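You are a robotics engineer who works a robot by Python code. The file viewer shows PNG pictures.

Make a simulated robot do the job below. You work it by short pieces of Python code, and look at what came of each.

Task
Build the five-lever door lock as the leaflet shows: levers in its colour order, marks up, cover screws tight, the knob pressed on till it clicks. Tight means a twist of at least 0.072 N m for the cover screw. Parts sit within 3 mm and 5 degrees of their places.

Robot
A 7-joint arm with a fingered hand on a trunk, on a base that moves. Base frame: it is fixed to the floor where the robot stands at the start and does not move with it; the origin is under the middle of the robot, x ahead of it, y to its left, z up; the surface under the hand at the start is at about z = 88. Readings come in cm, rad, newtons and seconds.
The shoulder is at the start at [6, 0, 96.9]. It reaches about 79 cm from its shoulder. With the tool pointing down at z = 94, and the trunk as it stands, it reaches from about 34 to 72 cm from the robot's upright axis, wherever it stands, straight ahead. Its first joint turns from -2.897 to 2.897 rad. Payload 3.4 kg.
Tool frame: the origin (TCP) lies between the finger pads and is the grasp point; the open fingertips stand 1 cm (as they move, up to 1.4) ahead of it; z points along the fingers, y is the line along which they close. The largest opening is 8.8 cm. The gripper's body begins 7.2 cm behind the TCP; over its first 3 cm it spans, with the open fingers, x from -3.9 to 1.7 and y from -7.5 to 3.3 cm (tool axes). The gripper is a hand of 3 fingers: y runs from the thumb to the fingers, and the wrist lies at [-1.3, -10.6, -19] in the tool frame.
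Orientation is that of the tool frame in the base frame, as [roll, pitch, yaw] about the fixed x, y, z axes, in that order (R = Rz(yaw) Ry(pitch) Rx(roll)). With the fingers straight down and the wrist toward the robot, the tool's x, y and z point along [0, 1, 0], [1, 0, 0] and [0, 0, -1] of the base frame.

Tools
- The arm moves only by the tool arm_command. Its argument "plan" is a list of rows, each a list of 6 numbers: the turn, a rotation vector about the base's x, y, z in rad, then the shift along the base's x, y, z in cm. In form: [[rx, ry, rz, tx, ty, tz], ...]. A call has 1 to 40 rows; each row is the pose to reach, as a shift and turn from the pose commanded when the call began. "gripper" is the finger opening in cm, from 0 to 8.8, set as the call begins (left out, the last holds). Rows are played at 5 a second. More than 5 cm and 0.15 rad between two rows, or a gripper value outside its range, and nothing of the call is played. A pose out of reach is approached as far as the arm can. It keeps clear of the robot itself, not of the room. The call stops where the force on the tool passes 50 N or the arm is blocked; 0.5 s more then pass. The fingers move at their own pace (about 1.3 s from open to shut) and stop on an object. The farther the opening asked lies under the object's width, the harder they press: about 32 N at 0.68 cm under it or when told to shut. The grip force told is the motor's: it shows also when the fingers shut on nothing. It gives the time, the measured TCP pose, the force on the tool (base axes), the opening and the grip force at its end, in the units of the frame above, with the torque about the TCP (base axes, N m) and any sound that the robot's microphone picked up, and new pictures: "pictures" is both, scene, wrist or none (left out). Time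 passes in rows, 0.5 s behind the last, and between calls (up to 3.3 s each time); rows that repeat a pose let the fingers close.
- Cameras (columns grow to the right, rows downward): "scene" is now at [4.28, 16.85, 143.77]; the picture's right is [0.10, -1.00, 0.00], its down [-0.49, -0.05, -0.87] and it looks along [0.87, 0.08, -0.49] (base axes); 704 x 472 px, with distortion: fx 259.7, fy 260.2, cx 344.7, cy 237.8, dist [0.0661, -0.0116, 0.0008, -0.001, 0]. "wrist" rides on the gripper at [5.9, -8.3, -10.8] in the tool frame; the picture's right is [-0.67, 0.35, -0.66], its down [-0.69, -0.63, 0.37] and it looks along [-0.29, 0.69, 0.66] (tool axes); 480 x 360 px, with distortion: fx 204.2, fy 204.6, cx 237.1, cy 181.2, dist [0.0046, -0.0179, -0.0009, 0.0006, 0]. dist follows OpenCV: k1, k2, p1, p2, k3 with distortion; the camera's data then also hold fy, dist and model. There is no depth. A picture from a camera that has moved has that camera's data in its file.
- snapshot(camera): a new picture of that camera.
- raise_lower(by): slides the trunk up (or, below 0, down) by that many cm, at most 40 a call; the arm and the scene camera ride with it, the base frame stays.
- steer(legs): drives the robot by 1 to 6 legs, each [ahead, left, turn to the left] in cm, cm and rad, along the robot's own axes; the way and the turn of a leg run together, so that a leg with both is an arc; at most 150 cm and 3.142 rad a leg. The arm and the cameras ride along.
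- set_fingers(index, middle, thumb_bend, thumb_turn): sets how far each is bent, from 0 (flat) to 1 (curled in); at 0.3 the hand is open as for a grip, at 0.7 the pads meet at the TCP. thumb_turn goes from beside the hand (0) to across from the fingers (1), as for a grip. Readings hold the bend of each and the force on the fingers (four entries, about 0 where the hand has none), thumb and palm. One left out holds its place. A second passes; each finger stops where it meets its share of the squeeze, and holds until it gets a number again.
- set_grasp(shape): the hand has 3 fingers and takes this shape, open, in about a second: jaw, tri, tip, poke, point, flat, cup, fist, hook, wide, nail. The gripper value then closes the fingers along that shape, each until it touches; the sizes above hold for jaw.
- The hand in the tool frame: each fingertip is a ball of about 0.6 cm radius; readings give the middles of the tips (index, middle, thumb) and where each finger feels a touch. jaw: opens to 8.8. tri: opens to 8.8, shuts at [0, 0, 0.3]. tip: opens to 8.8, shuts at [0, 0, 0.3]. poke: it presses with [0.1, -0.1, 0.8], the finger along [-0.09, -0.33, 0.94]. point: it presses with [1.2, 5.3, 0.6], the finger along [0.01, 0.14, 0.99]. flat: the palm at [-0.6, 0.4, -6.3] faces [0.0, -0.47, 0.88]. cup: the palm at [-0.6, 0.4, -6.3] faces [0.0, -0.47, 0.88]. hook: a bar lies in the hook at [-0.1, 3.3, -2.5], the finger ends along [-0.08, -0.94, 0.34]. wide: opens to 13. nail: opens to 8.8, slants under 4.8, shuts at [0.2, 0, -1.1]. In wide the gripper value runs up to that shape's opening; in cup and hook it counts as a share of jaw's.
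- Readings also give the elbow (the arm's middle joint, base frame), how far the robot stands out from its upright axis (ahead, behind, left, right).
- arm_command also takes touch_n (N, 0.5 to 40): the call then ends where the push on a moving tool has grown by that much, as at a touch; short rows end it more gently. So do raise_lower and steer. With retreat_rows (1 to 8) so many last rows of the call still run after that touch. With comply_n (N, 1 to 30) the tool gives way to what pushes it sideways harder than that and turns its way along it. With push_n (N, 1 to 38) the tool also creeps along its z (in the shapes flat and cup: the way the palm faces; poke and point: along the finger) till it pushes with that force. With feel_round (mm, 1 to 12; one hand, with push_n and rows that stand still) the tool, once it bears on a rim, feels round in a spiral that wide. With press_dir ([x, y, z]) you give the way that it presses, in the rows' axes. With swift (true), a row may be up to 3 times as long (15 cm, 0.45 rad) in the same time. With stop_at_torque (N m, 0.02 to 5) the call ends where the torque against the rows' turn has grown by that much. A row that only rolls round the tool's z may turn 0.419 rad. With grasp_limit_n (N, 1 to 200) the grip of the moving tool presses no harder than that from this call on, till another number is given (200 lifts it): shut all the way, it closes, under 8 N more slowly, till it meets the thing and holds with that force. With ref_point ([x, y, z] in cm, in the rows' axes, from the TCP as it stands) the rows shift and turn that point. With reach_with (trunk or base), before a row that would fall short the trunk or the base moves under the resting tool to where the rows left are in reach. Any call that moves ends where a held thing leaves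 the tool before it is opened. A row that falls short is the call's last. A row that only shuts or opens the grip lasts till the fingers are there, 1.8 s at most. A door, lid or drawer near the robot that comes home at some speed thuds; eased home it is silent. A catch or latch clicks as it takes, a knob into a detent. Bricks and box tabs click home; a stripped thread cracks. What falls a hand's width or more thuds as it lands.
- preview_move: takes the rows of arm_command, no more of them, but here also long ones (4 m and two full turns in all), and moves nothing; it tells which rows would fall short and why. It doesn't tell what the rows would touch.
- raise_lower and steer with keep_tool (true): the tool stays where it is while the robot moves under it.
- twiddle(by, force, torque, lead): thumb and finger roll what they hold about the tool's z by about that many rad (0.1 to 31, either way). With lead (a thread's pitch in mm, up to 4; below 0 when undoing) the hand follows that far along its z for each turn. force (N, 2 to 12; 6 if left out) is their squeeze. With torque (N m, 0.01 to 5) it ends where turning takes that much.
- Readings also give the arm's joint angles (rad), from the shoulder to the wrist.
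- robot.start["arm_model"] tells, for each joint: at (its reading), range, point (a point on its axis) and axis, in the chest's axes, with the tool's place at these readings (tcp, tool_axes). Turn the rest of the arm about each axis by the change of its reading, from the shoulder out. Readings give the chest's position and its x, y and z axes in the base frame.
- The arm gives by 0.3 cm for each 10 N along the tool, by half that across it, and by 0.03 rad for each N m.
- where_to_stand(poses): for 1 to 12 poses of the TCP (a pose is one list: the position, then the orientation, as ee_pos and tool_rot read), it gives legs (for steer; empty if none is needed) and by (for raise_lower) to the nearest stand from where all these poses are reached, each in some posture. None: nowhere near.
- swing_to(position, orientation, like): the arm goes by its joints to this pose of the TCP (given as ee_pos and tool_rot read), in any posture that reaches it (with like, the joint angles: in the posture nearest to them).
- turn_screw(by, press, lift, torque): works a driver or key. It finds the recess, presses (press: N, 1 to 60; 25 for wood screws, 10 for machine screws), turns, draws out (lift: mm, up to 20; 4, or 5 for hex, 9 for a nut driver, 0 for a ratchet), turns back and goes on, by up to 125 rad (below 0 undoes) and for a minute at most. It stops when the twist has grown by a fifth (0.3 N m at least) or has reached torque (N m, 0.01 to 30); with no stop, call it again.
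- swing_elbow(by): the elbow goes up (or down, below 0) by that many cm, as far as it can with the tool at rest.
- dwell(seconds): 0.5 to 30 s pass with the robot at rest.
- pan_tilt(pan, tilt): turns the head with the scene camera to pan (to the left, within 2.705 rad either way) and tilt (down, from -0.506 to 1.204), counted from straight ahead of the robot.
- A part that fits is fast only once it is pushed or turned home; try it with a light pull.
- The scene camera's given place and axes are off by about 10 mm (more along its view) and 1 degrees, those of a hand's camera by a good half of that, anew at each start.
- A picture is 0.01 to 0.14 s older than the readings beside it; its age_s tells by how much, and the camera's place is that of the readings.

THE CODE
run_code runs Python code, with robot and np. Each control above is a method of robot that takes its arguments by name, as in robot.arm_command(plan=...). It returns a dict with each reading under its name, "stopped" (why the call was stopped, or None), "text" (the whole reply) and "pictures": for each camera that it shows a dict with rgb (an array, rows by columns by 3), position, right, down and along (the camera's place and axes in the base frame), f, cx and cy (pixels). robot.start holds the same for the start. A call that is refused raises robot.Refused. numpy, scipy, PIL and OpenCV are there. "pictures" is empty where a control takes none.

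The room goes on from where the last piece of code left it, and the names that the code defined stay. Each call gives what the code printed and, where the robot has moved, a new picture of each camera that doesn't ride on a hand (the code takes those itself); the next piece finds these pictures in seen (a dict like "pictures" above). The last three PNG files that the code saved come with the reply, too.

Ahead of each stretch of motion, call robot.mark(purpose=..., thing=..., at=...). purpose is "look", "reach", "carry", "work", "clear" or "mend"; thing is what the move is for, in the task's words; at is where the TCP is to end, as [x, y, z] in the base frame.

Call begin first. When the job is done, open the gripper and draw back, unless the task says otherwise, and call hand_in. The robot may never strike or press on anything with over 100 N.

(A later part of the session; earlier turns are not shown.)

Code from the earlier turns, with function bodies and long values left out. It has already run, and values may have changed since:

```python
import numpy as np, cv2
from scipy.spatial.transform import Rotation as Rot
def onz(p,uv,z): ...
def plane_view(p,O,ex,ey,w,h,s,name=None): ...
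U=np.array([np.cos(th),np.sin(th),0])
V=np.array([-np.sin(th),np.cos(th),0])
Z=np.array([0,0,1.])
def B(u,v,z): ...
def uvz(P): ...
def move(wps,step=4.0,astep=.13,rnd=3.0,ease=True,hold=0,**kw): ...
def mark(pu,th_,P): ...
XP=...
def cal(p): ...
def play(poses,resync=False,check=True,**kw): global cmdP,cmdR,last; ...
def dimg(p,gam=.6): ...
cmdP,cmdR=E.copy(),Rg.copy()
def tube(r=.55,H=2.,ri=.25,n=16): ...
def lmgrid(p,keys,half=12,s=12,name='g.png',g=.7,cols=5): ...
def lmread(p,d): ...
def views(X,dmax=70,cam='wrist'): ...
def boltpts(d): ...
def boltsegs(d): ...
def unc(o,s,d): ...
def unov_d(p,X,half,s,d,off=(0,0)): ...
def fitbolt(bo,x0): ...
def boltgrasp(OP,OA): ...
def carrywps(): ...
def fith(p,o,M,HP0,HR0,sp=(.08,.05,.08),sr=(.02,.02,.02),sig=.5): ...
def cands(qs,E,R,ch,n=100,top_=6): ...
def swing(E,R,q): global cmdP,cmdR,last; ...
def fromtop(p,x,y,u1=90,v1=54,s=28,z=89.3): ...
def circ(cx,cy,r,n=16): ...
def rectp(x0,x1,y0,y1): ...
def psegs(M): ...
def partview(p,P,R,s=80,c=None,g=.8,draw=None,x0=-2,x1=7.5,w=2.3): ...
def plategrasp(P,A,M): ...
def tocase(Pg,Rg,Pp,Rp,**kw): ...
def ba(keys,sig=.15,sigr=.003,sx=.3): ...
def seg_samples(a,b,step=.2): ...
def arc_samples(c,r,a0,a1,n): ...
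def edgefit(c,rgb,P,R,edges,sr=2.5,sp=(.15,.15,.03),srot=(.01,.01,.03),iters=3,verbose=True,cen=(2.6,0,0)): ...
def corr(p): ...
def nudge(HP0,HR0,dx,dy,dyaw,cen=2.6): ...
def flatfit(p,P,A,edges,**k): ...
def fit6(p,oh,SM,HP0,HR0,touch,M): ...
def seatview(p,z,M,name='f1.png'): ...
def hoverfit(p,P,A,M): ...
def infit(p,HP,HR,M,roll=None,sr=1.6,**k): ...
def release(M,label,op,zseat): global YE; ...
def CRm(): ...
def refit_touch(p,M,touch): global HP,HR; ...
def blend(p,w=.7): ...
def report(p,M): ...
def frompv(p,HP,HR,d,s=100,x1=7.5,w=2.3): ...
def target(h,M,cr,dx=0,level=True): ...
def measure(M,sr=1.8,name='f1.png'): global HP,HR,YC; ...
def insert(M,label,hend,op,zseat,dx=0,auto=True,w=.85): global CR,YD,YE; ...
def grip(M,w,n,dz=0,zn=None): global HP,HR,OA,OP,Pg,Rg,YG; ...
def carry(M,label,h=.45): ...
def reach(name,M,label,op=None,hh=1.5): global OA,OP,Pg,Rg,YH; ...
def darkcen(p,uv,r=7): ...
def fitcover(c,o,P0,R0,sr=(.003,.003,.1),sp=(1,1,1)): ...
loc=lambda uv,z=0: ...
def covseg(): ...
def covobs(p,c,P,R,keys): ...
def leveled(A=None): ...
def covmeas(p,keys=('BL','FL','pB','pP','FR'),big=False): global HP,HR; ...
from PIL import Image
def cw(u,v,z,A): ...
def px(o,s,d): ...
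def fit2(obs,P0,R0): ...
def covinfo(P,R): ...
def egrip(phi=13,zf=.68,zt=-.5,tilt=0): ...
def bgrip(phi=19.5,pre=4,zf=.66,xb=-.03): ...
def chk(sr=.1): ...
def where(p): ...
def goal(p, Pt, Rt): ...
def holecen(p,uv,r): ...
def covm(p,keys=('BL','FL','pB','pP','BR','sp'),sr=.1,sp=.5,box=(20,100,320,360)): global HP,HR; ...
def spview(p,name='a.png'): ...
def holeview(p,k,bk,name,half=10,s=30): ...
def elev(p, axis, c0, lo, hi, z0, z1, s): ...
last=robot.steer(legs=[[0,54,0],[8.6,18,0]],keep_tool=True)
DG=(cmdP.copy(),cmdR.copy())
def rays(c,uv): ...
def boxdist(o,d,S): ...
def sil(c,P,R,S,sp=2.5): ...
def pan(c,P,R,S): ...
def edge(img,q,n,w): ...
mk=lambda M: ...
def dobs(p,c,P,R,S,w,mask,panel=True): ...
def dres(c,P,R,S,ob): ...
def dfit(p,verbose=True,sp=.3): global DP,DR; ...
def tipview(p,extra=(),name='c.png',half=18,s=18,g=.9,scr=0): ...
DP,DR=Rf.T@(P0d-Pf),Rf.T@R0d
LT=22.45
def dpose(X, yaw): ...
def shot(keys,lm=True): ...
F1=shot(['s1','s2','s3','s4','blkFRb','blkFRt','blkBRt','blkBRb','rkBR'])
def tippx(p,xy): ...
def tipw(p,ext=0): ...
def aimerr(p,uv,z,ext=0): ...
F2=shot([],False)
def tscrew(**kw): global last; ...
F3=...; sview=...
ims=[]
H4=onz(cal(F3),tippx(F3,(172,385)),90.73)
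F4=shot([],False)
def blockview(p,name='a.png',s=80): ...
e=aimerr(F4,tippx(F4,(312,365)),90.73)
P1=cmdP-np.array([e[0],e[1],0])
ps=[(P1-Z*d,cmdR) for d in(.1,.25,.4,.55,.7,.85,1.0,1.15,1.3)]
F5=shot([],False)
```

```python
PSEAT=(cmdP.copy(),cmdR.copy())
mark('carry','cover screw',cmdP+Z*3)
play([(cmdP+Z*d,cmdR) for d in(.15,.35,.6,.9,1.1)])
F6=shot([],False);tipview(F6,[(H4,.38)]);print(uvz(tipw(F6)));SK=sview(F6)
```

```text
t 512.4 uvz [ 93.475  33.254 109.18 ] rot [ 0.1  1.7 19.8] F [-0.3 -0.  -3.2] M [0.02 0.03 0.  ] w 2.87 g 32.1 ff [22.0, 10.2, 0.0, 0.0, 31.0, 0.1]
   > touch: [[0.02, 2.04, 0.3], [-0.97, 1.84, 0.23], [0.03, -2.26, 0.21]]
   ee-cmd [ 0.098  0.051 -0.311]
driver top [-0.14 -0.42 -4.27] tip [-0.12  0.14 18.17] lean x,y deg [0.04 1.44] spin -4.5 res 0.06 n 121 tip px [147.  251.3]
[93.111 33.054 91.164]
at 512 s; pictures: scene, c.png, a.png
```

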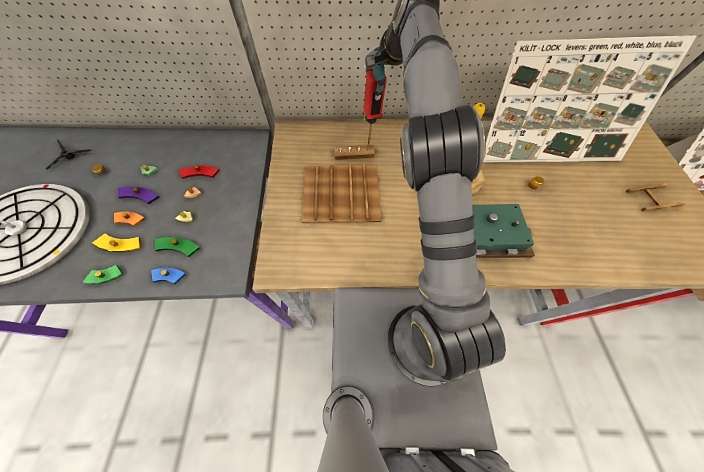

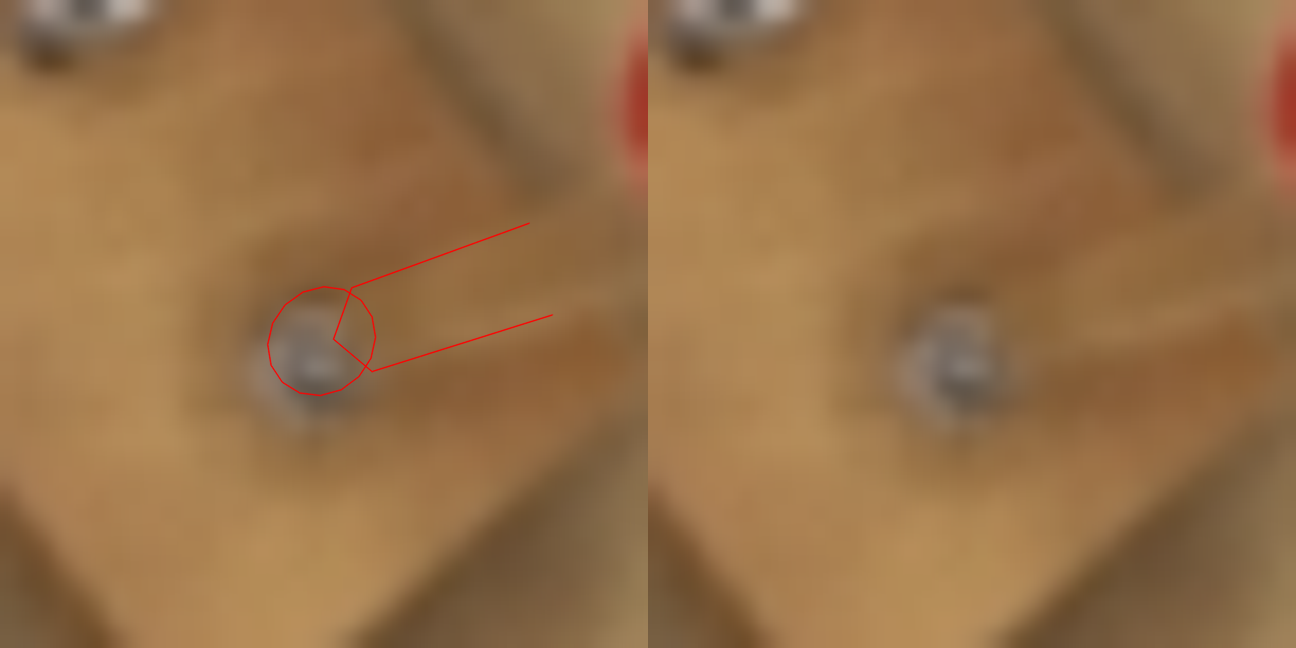

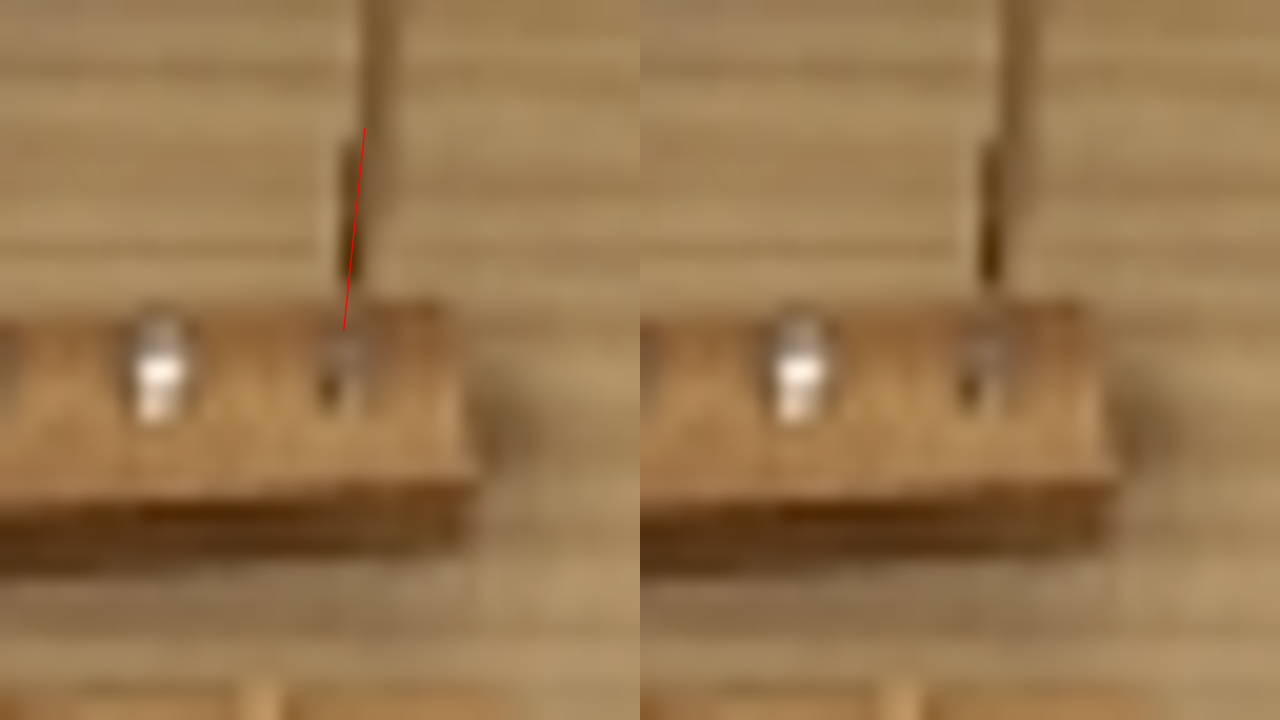

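```python
e=aimerr(F6,tippx(F6,(311,367)),90.73,ext=-.3)
P1=cmdP-np.array([e[0],e[1],0])*.8
mark('mend','cover screw',P1-Z*1.2)
play([(P1-Z*d,cmdR) for d in(.15,.35,.55,.7,.85,1.0,1.1,1.2,1.3,1.4)],touch_n=5)
F7=shot([],False);tipview(F7,[(H4,.38)],name='b.png');print(uvz(tipw(F7)))
def twist(angs,dz=0,**kw):
    T=cmdP+cmdR@(DP-LT*DR[:,2]);ps=[]
    for a in angs:
        D=Rot.from_rotvec(Z*np.radians(a)).as_matrix();ps.append((T+D@(cmdP-T)-Z*dz,D@cmdR))
    return play(ps,**kw)
twist([-6,-14,-22,-30,-38,-46,-50,-50])
F8=shot([],False);tipview(F8,[(H4,.38)]);print(uvz(tipw(F8)));SL=sview(F8)
```

```text
tip [93.112 33.053 91.464] target [93.021 32.935 90.73 ] tip-target [0.091 0.118 0.734] driver lean uv deg [-0.2  0.2]
t 515.0 uvz [ 93.227  33.287 108.18 ] rot [ 0.1  1.5 20. ] F [ 0.3  0.5 -0.2] M [-0.01 -0.04 -0.02] w 2.87 g 32.3 ff [22.2, 10.4, 0.1, 0.0, 31.3, 0.1]
   > touch: [[0.04, 1.96, 0.32], [-1.08, 1.9, 0.25], [-0.01, -2.23, 0.21]]
   > stopped in row 10: the force on the tool changed by as much as was asked
   ee-cmd [-0.077  0.179  0.   ]
driver top [-0.11 -0.45 -4.29] tip [-0.22  0.23 18.15] lean x,y deg [-0.26  1.75] spin -4.6 res 0.07 n 121 tip px [148.1 251.1]
[93.067 32.97  90.027]
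t 517.0 uvz [ 93.455  32.973 108.35 ] rot [  0.8   1.5 -30.2] F [ 0.1  0.3 -2.8] M [ 0.03 -0.01  0.01] w 2.87 g 32.1 ff [22.1, 10.1, 0.1, 0.0, 31.1, 0.1]
   > touch: [[0.07, 1.99, 0.31], [-1.03, 1.93, 0.35], [-0.03, -2.25, 0.16]]
   ee-cmd [0.048 0.098 0.17 ]
driver top [-0.1  -0.48 -4.27] tip [-0.24  0.21 18.17] lean x,y deg [-0.36  1.75] spin -4.9 res 0.08 n 119 tip px [148.1 251.4]
[93.094 32.92  90.094]
at 517 s; pictures: scene, b.png, c.png, a.png
```

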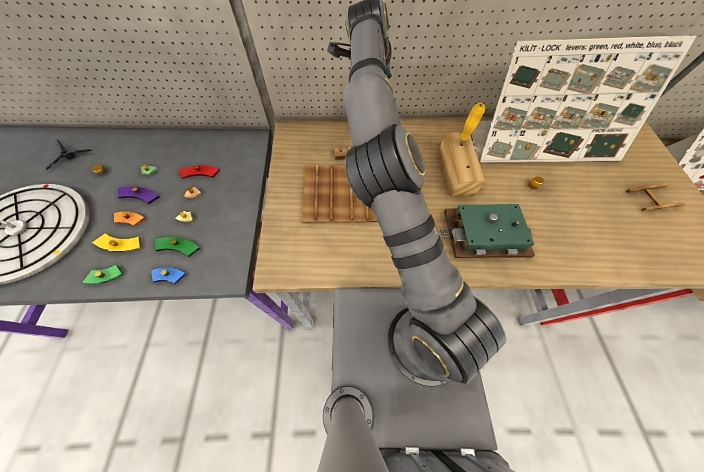

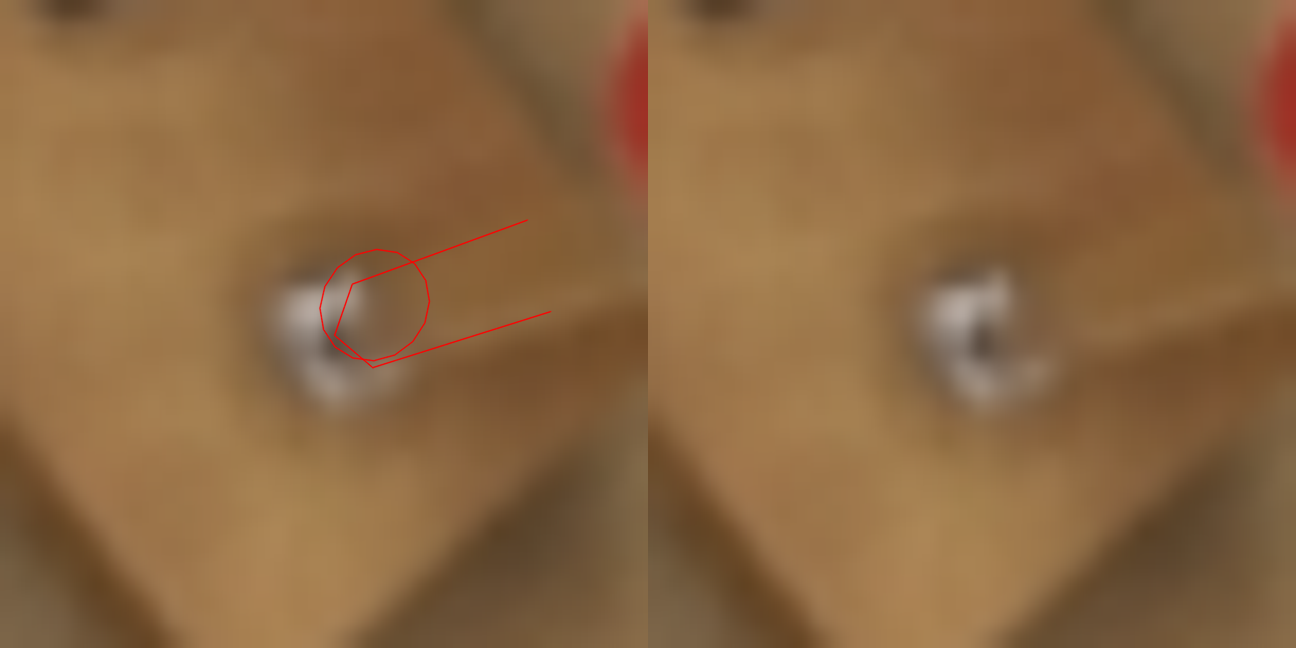

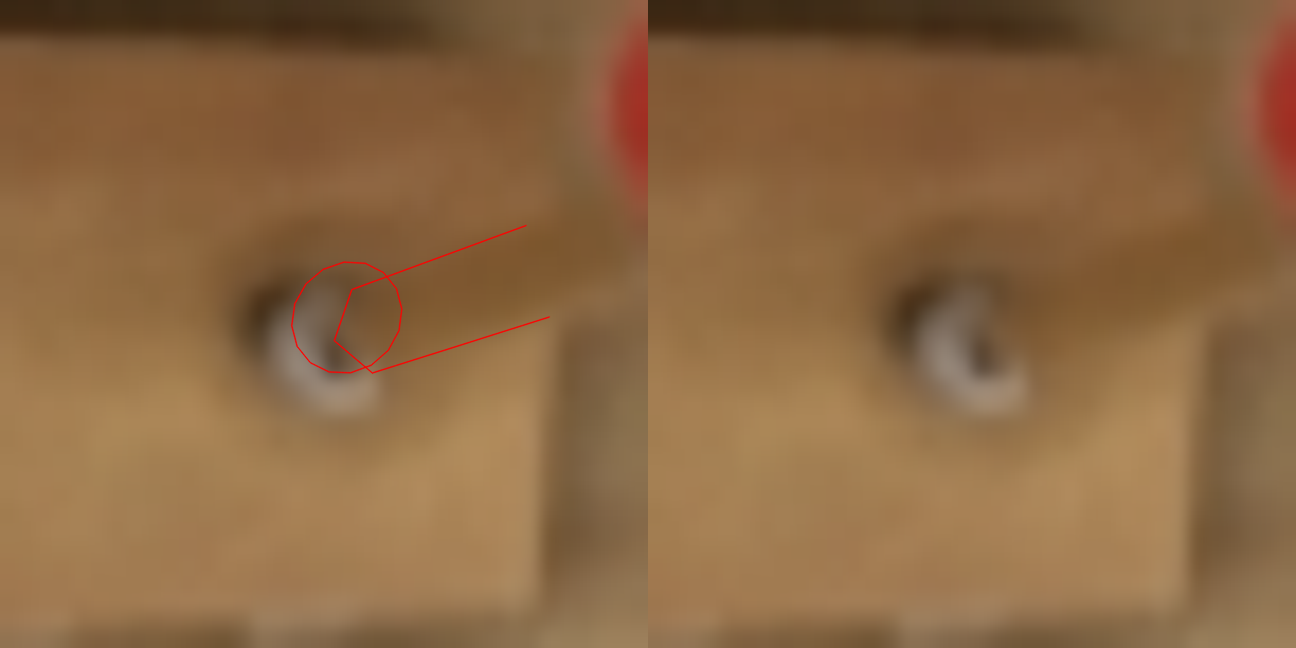

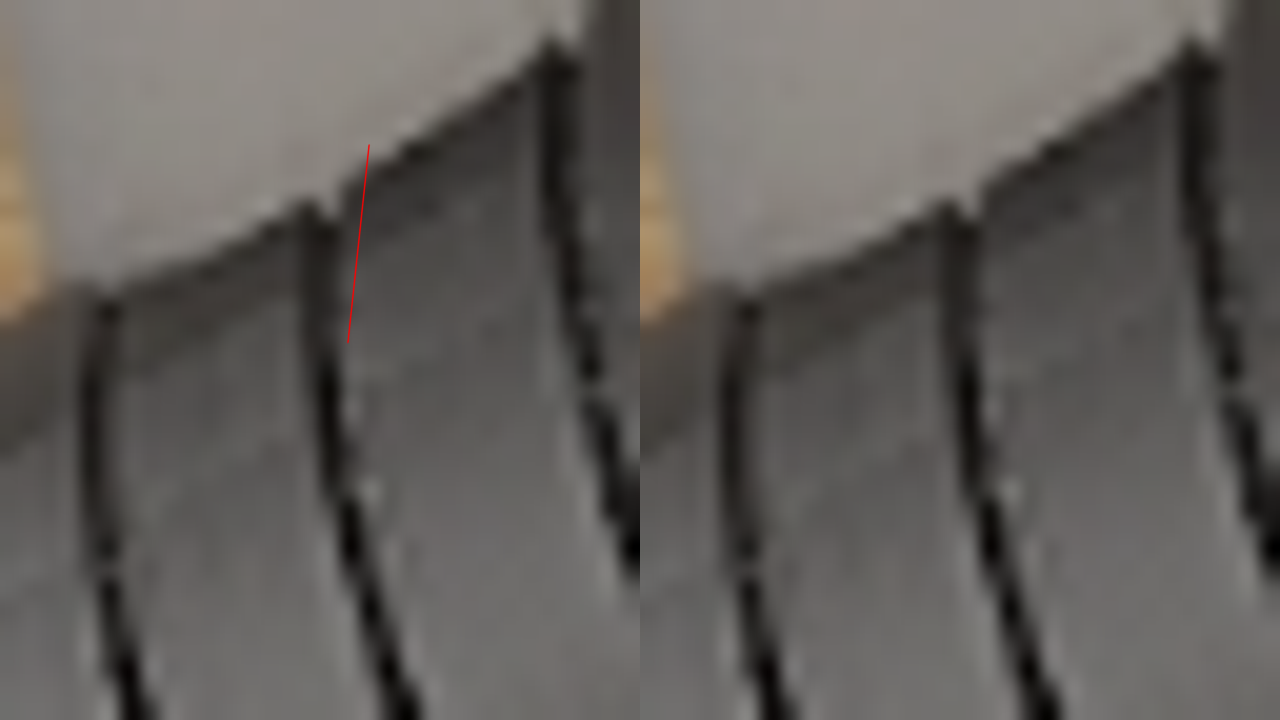

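```python
play([(cmdP-Z*d,cmdR) for d in(.08,.16,.24,.32,.4,.48,.56)],touch_n=5)
F9=shot([],False);tipview(F9,[(H4,.38)],name='b.png');print(uvz(tipw(F9)))
play([(cmdP+Z*d,cmdR) for d in(.15,.35,.6,.9,1.2)])
FA=shot([],False);tipview(FA,[(H4,.38)]);print(uvz(tipw(FA)));blockview(FA)
```

```text
t 518.5 uvz [ 93.266  32.935 108.38 ] rot [  0.8   1.5 -30.1] F [ 1.2 -0.1 -0.4] M [ 0.   -0.03 -0.02] w 2.87 g 31.7 ff [22.2, 10.3, 0.1, 0.1, 31.2, 0.0]
   > touch: [[0.08, 2.02, 0.29], [-0.97, 1.84, 0.3], [0.04, -2.31, 0.2]]
   > stopped in row 5: the force on the tool changed by as much as was asked
   ee-cmd [-0.141  0.06   0.2  ]
driver top [-0.13 -0.47 -4.28] tip [-0.12  0.22 18.16] lean x,y deg [0.03 1.76] spin -4.9 res 0.07 n 118 tip px [147.4 250.8]
[93.07  32.995 90.117]
t 520.1 uvz [ 93.39   33.004 109.5  ] rot [  0.8   1.5 -30.1] F [ 1.1 -0.2 -2.7] M [-0.02 -0.03 -0.01] w 2.87 g 31.8 ff [22.1, 10.3, 0.0, 0.1, 31.2, 0.1]
   > touch: [[-0.02, 2.0, 0.31], [-0.94, 1.85, 0.28], [0.0, -2.16, 0.26]]
   ee-cmd [-0.017  0.13   0.12 ]
driver top [-0.1  -0.47 -4.27] tip [-0.22  0.18 18.17] lean x,y deg [-0.29  1.67] spin -4.9 res 0.06 n 120 tip px [147.8 251.5]
[93.052 32.967 91.271]
at 520 s; pictures: scene, b.png, c.png, a.png
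```

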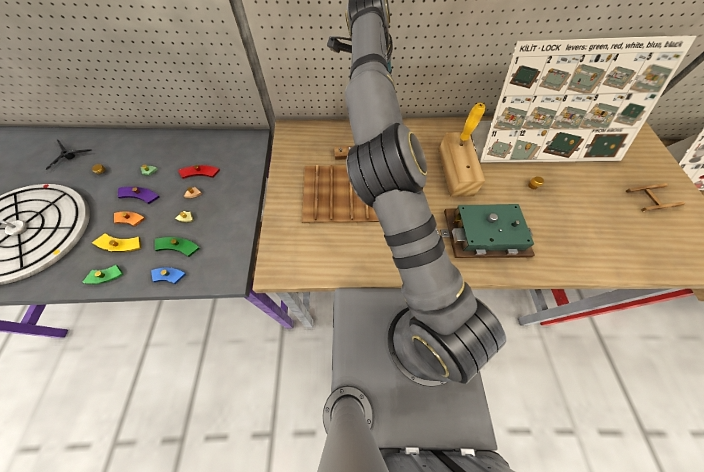

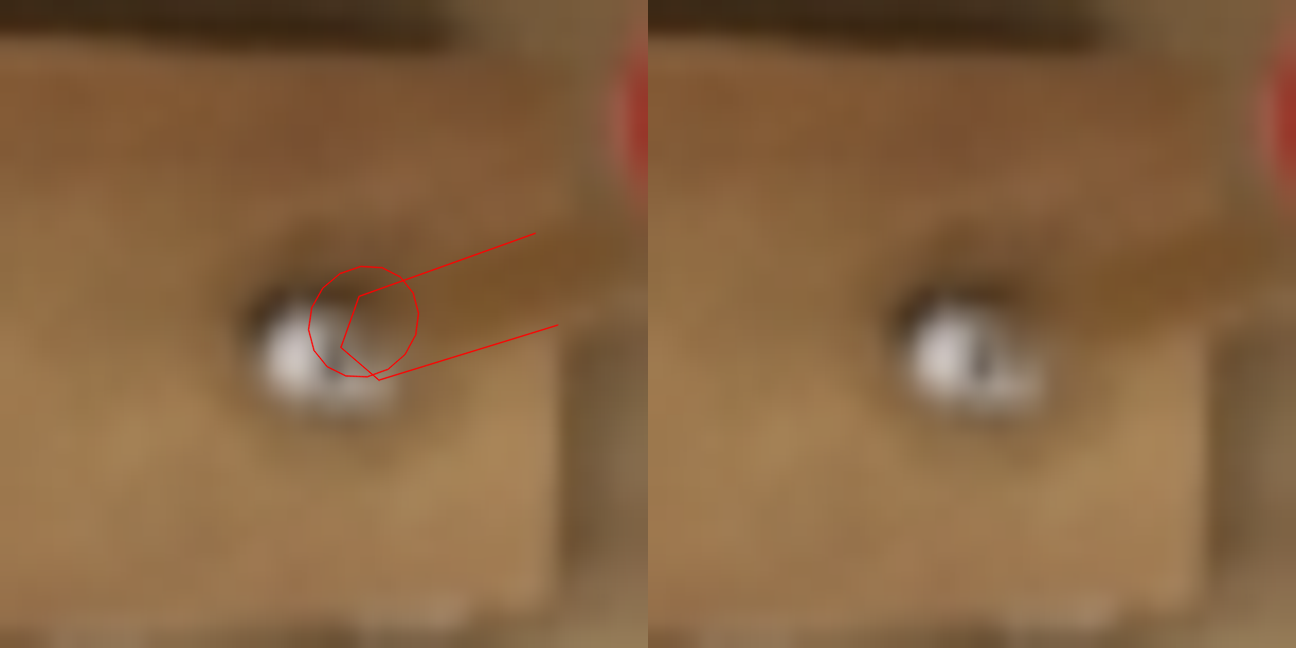

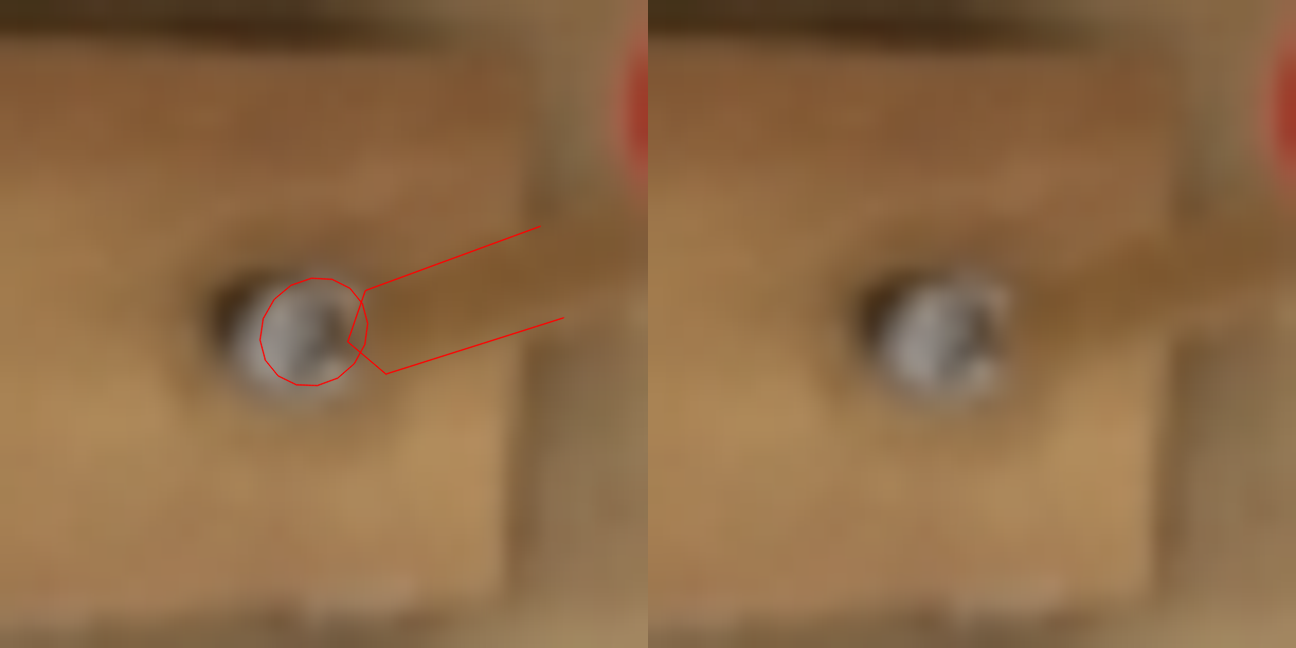

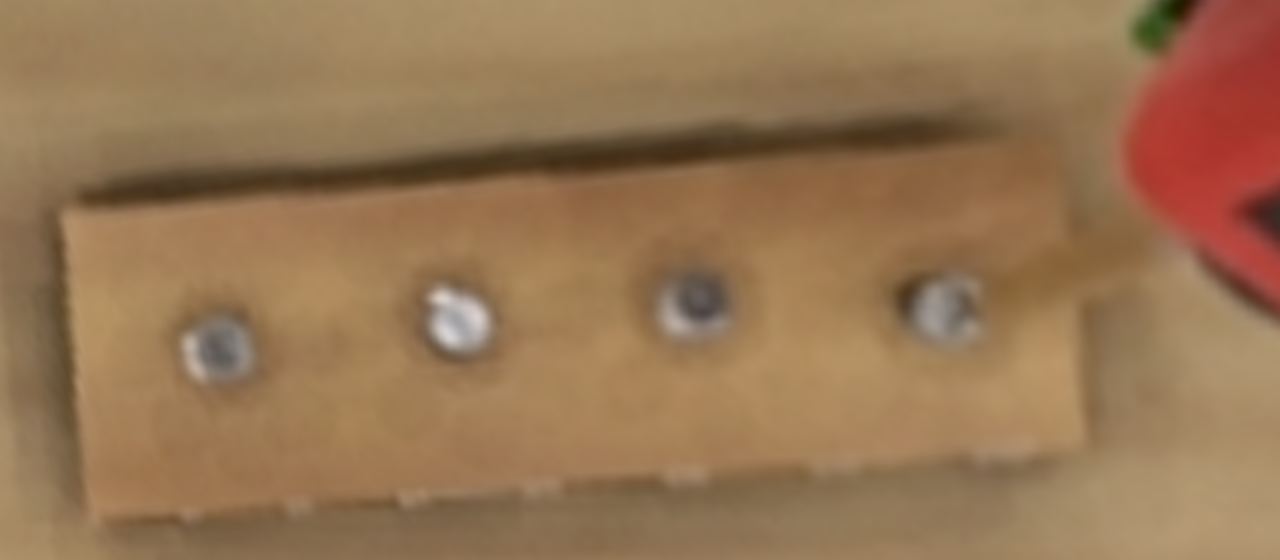

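```python
e=aimerr(FA,tippx(FA,(308,340)),90.73,ext=-.2)
P1=cmdP-np.array([e[0],e[1],0])*.6
play([(P1-Z*d,cmdR) for d in(.3,.6,.85,1.05,1.2,1.3,1.4,1.5,1.6,1.7,1.8)],touch_n=12)
print(last['text'])
FB=shot([],False);tipview(FB,[(H4,.38)],name='b.png');print(uvz(tipw(FB)))
```

```text
tip [93.052 32.968 91.471] target [93.113 33.082 90.73 ] tip-target [-0.061 -0.114  0.741] driver lean uv deg [ 0.1 -0.1]
t 523.1 uvz [ 93.302  32.908 108.34 ] rot [  0.7   0.9 -30. ] F [-0.  -0.1  0.3] M [-0.06 -0.06  0.  ] w 2.88 g 32.1 ff [22.6, 10.9, 0.1, 0.0, 32.0, 0.0]
   > touch: [[0.01, 1.98, 0.36], [-0.99, 1.87, 0.22], [0.0, -2.17, 0.26]]
   > stopped in row 11: the force on the tool changed by as much as was asked
   ee-cmd [-0.142 -0.035  0.   ]
time_s: 523.1
ee_pos: [86.17, 48.61, 108.34]
tool_rot: [-3.123, -0.008, 1.222]
ft_force: [0.0, -0.1, 0.3]
wrist_torque: [-0.05, -0.07, 0.0]
width: 2.88
grip_force: 32.1
shape: jaw
bend: [0.55, 0.56, 0.55, 1.0]
finger forces: [22.6, 10.9, 0.1, 0.0, 32.0, 0.0]
fingertips: [[-0.01, 2.23, 0.29], [-1.0, 2.21, 0.19], [0.01, -2.55, 0.18]]
touch: [[0.01, 1.98, 0.36], [-0.99, 1.87, 0.22], [0.0, -2.17, 0.26]]
joint angles: [-0.663, 0.88, -0.871, 0.97, 0.293, 0.979, 0.613]
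elbow: [45.82, 44.07, 126.14]
joints allow a turn about the tool's z of: [0.349, -1.396]
trunk travel left (down, up): [-58.7, 0.3]
robot x, y, heading: [23.16, 28.77, 0.171]
stands out: [69.8, 28.0, 27.3, 27.9]
chest position: [23.32, 29.21, 111.27]
chest axes: [[0.9855, 0.1695, 0.0], [-0.1695, 0.9855, -0.0009], [-0.0002, 0.0008, 1.0]]
head pan, tilt: [0.002, 1.1]
stopped in row 11: the force on the tool changed by as much as was asked; the commanded pose now lies on the row's line, as far along as the tool got
driver top [-0.12 -0.49 -4.28] tip [-0.21  0.33 18.16] lean x,y deg [-0.23  2.08] spin -4.9 res 0.09 n 118 tip px [148.5 250.5]
[93.157 32.888 90.179]
at 523 s; pictures: scene, b.png
```

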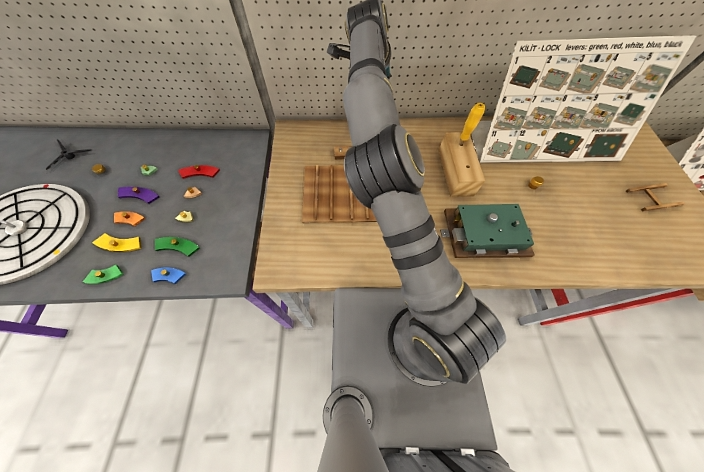

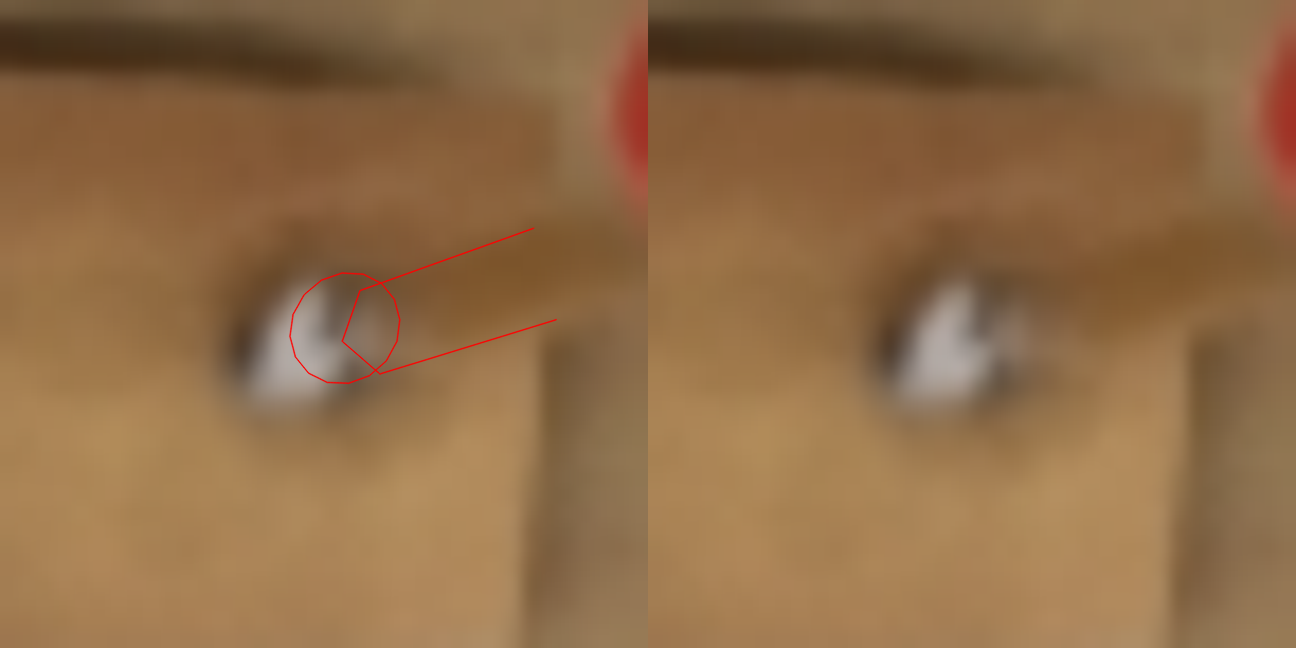

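```python
play([(cmdP,cmdR)]*7,push_n=11)
print([l for l in last['text'].split('\n') if 'sound' in l or 'push' in l or 'mean' in l or 'hear' in l])
FC=shot([],False);tipview(FC,[(H4,.38)],name='b.png');print(uvz(tipw(FC)))
play([(cmdP+Z*d,cmdR) for d in(.15,.3,.5,.8,1.1,1.4)])
print([l for l in last['text'].split('\n') if 'sound' in l or 'push' in l or 'mean' in l or 'hear' in l])
FD=shot([],False);tipview(FD,[(H4,.38)]);print(uvz(tipw(FD)));blockview(FD)
```

```text
t 524.6 uvz [ 93.315  33.038 108.16 ] rot [  0.5   0.9 -29.9] F [0.9 0.5 8.2] M [-0.03  0.02  0.  ] w 2.9 g 32.0 ff [22.8, 11.0, 0.1, 0.0, 32.3, 0.1]
   > mean force: [0.11, -0.06, 6.25]
   > touch: [[-0.02, 1.95, 0.32], [-1.04, 1.92, 0.18], [0.05, -2.16, 0.21]]
   ee-cmd [0. 0. 0.]
['mean force: [0.11, -0.06, 6.25]']
driver top [-0.2  -0.43 -4.32] tip [ 0.12  0.11 18.12] lean x,y deg [0.82 1.37] spin -4.9 res 0.08 n 121 tip px [145.5 250.4]
[93.227 33.313 90.043]
t 528.4 uvz [ 93.302  32.908 109.27 ] rot [  0.5   1.3 -30. ] F [-0.6  0.  -3. ] M [-0.01  0.04 -0.01] w 2.89 g 32.3 ff [22.3, 10.5, 0.0, 0.0, 31.7, 0.1]
   > touch: [[0.01, 2.06, 0.24], [-0.99, 2.02, 0.28], [-0.03, -2.29, 0.22]]
   ee-cmd [-0.013 -0.13  -0.29 ]
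[]
driver top [-0.12 -0.47 -4.27] tip [-0.14  0.21 18.17] lean x,y deg [-0.07  1.73] spin -5.0 res 0.08 n 116 tip px [147.5 251. ]
[93.178 32.965 91.239]
at 528 s; pictures: scene, b.png, c.png, a.png
```

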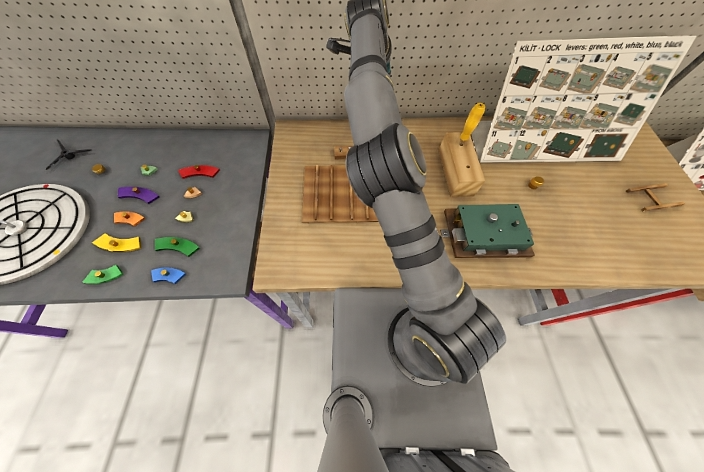

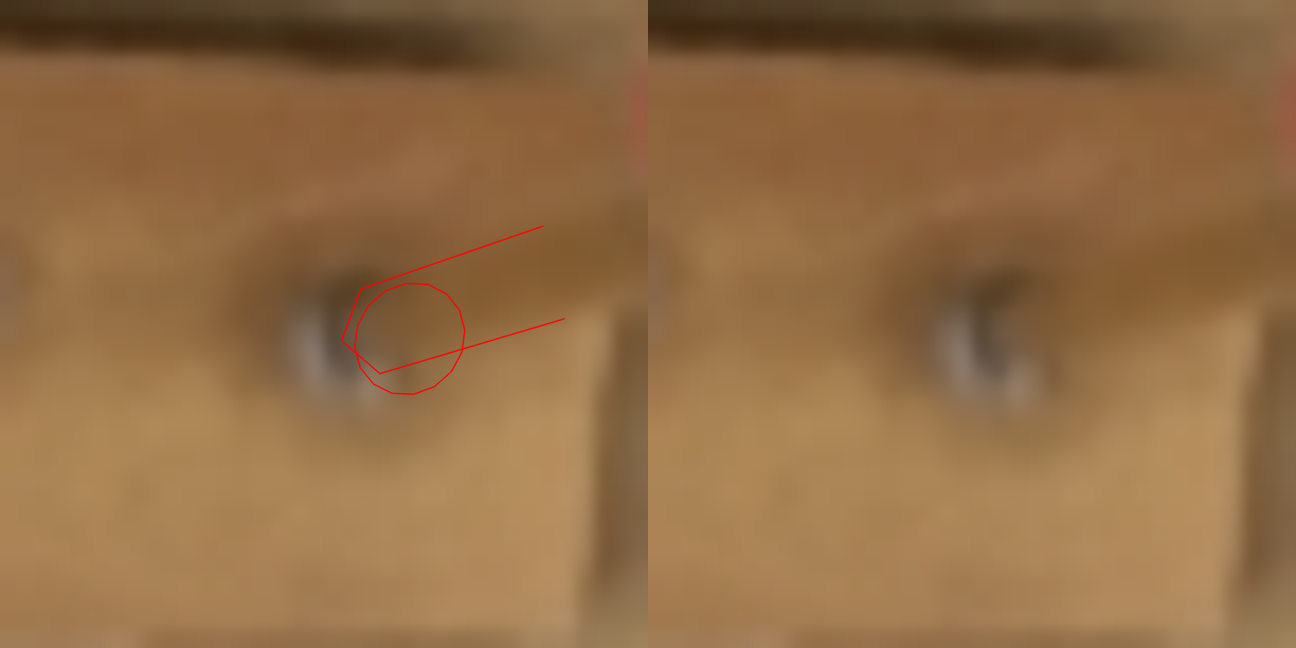

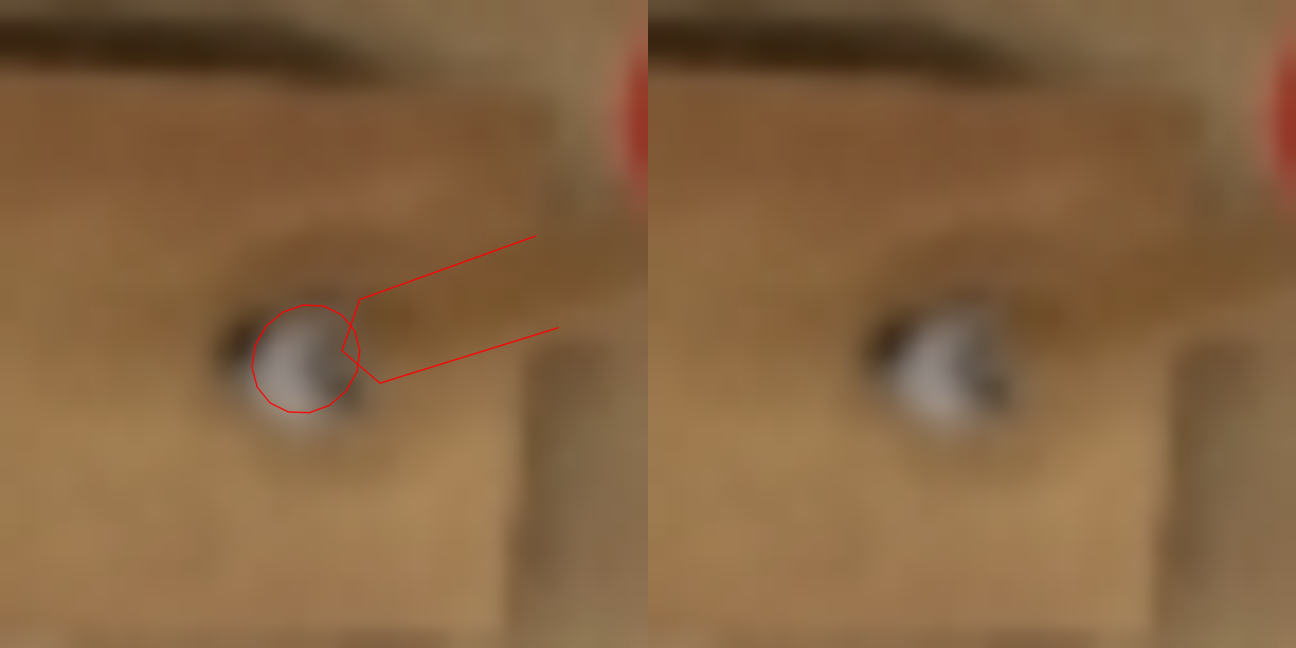

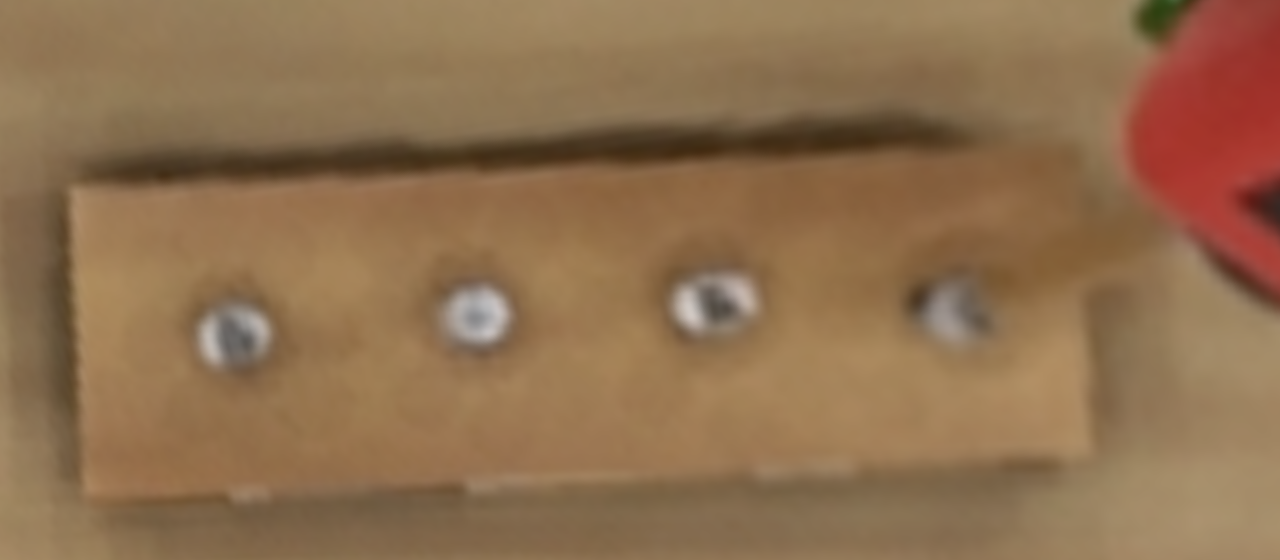

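```python
T=tipw(FD)
move([(cmdP+Z*1.6,cmdR),dpose(T+Z*3.2,15)],step=1.2,astep=.12,rnd=.8)
FE=shot([],False);tipview(FE,[(H4,.38)]);print(uvz(tipw(FE)));blockview(FE,'b.png');SM=sview(FE)
```

```text
t 530.6 uvz [ 93.516  33.145 112.26 ] rot [-0.3  2.1 14.6] F [-0.8  0.6 -3.3] M [0.   0.01 0.02] w 2.88 g 31.7 ff [23.2, 10.9, 0.1, 0.0, 31.9, 0.1]
   > touch: [[-0.01, 1.97, 0.25], [-0.91, 2.0, 0.36], [-0.03, -2.17, 0.19]]
   ee-cmd [ 0.044 -0.028 -0.352]
driver top [-0.14 -0.43 -4.25] tip [-0.15  0.13 18.19] lean x,y deg [-0.03  1.43] spin -2.9 res 0.07 n 122 tip px [147.1 251.6]
[93.124 32.922 94.252]
at 531 s; pictures: scene, c.png, b.png, a.png
```

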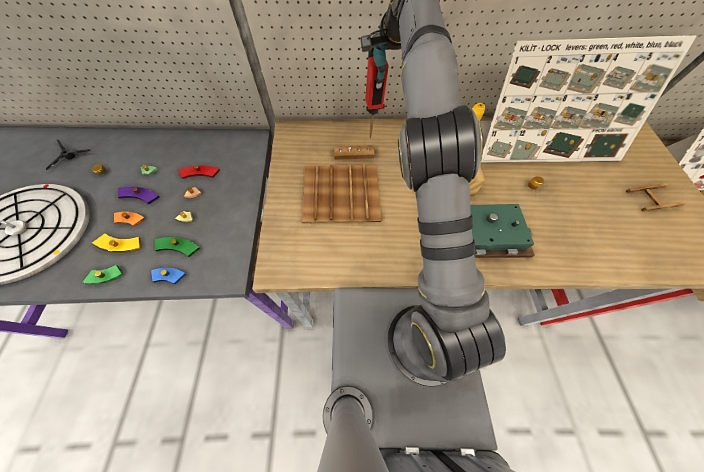

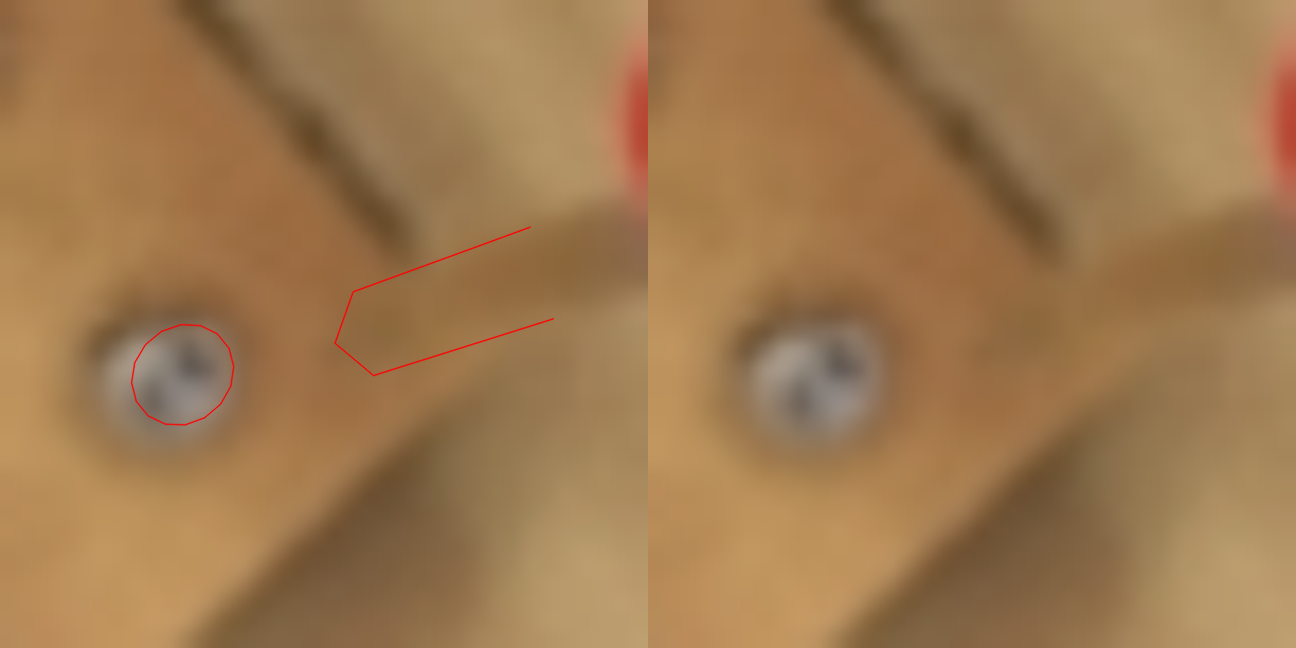

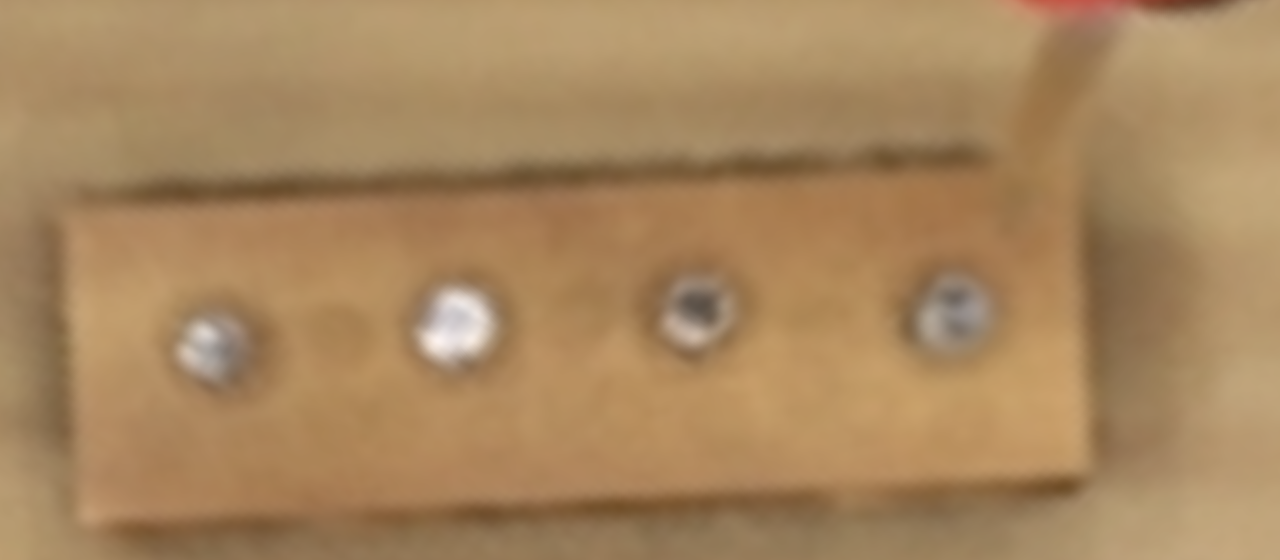

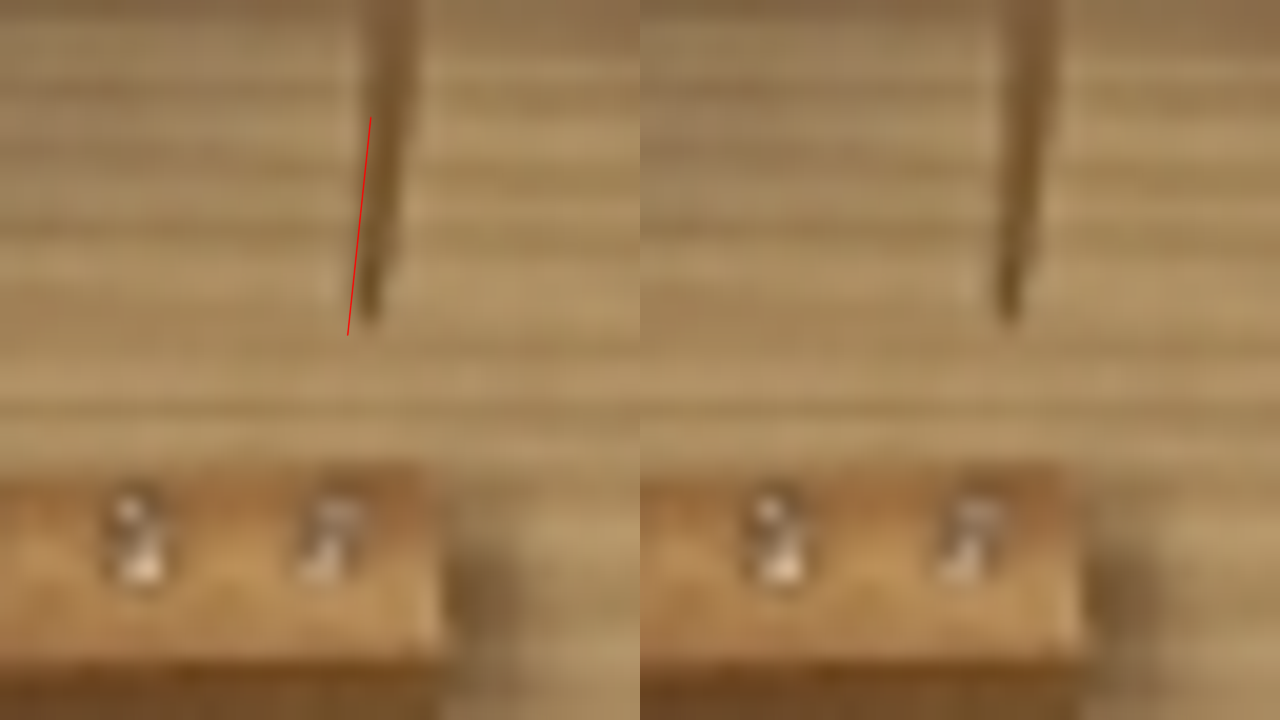

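```python
LT=22.4
SH_=XP['stH'].copy()
mark('carry','electric driver',DG[0])
move([dpose(B(88,22,97),9),dpose(B(81.5,9.5,97.3),0),dpose(SH_+Z*1.6,-1.5),dpose(SH_+Z*.9,-1.5)],step=3.0,rnd=2.5)
FF=shot([],False);tipview(FF,[(SH_,.5)]);print(uvz(tipw(FF)));SN=sview(FF)
```

```text
t 534.4 uvz [ 81.484   6.022 113.76 ] rot [-0.1  2.3 -1.5] F [-0.8  0.6 -3.7] M [-0.01 -0.03 -0.02] w 2.71 g 31.9 ff [20.8, 9.1, 0.1, 0.1, 29.6, 0.1]
   > touch: [[0.1, 1.9, 0.26], [-0.98, 1.63, 0.29], [0.65, -2.39, 0.25]]
   ee-cmd [ 0.335  0.258 -0.306]
driver top [ 0.03 -0.44 -4.17] tip [ 0.94  0.2  18.2 ] lean x,y deg [2.35 1.66] spin -9.6 res 0.09 n 111 tip px [140.6 246.1]
[81.092  6.853 95.712]
at 534 s; pictures: scene, c.png, a.png
```

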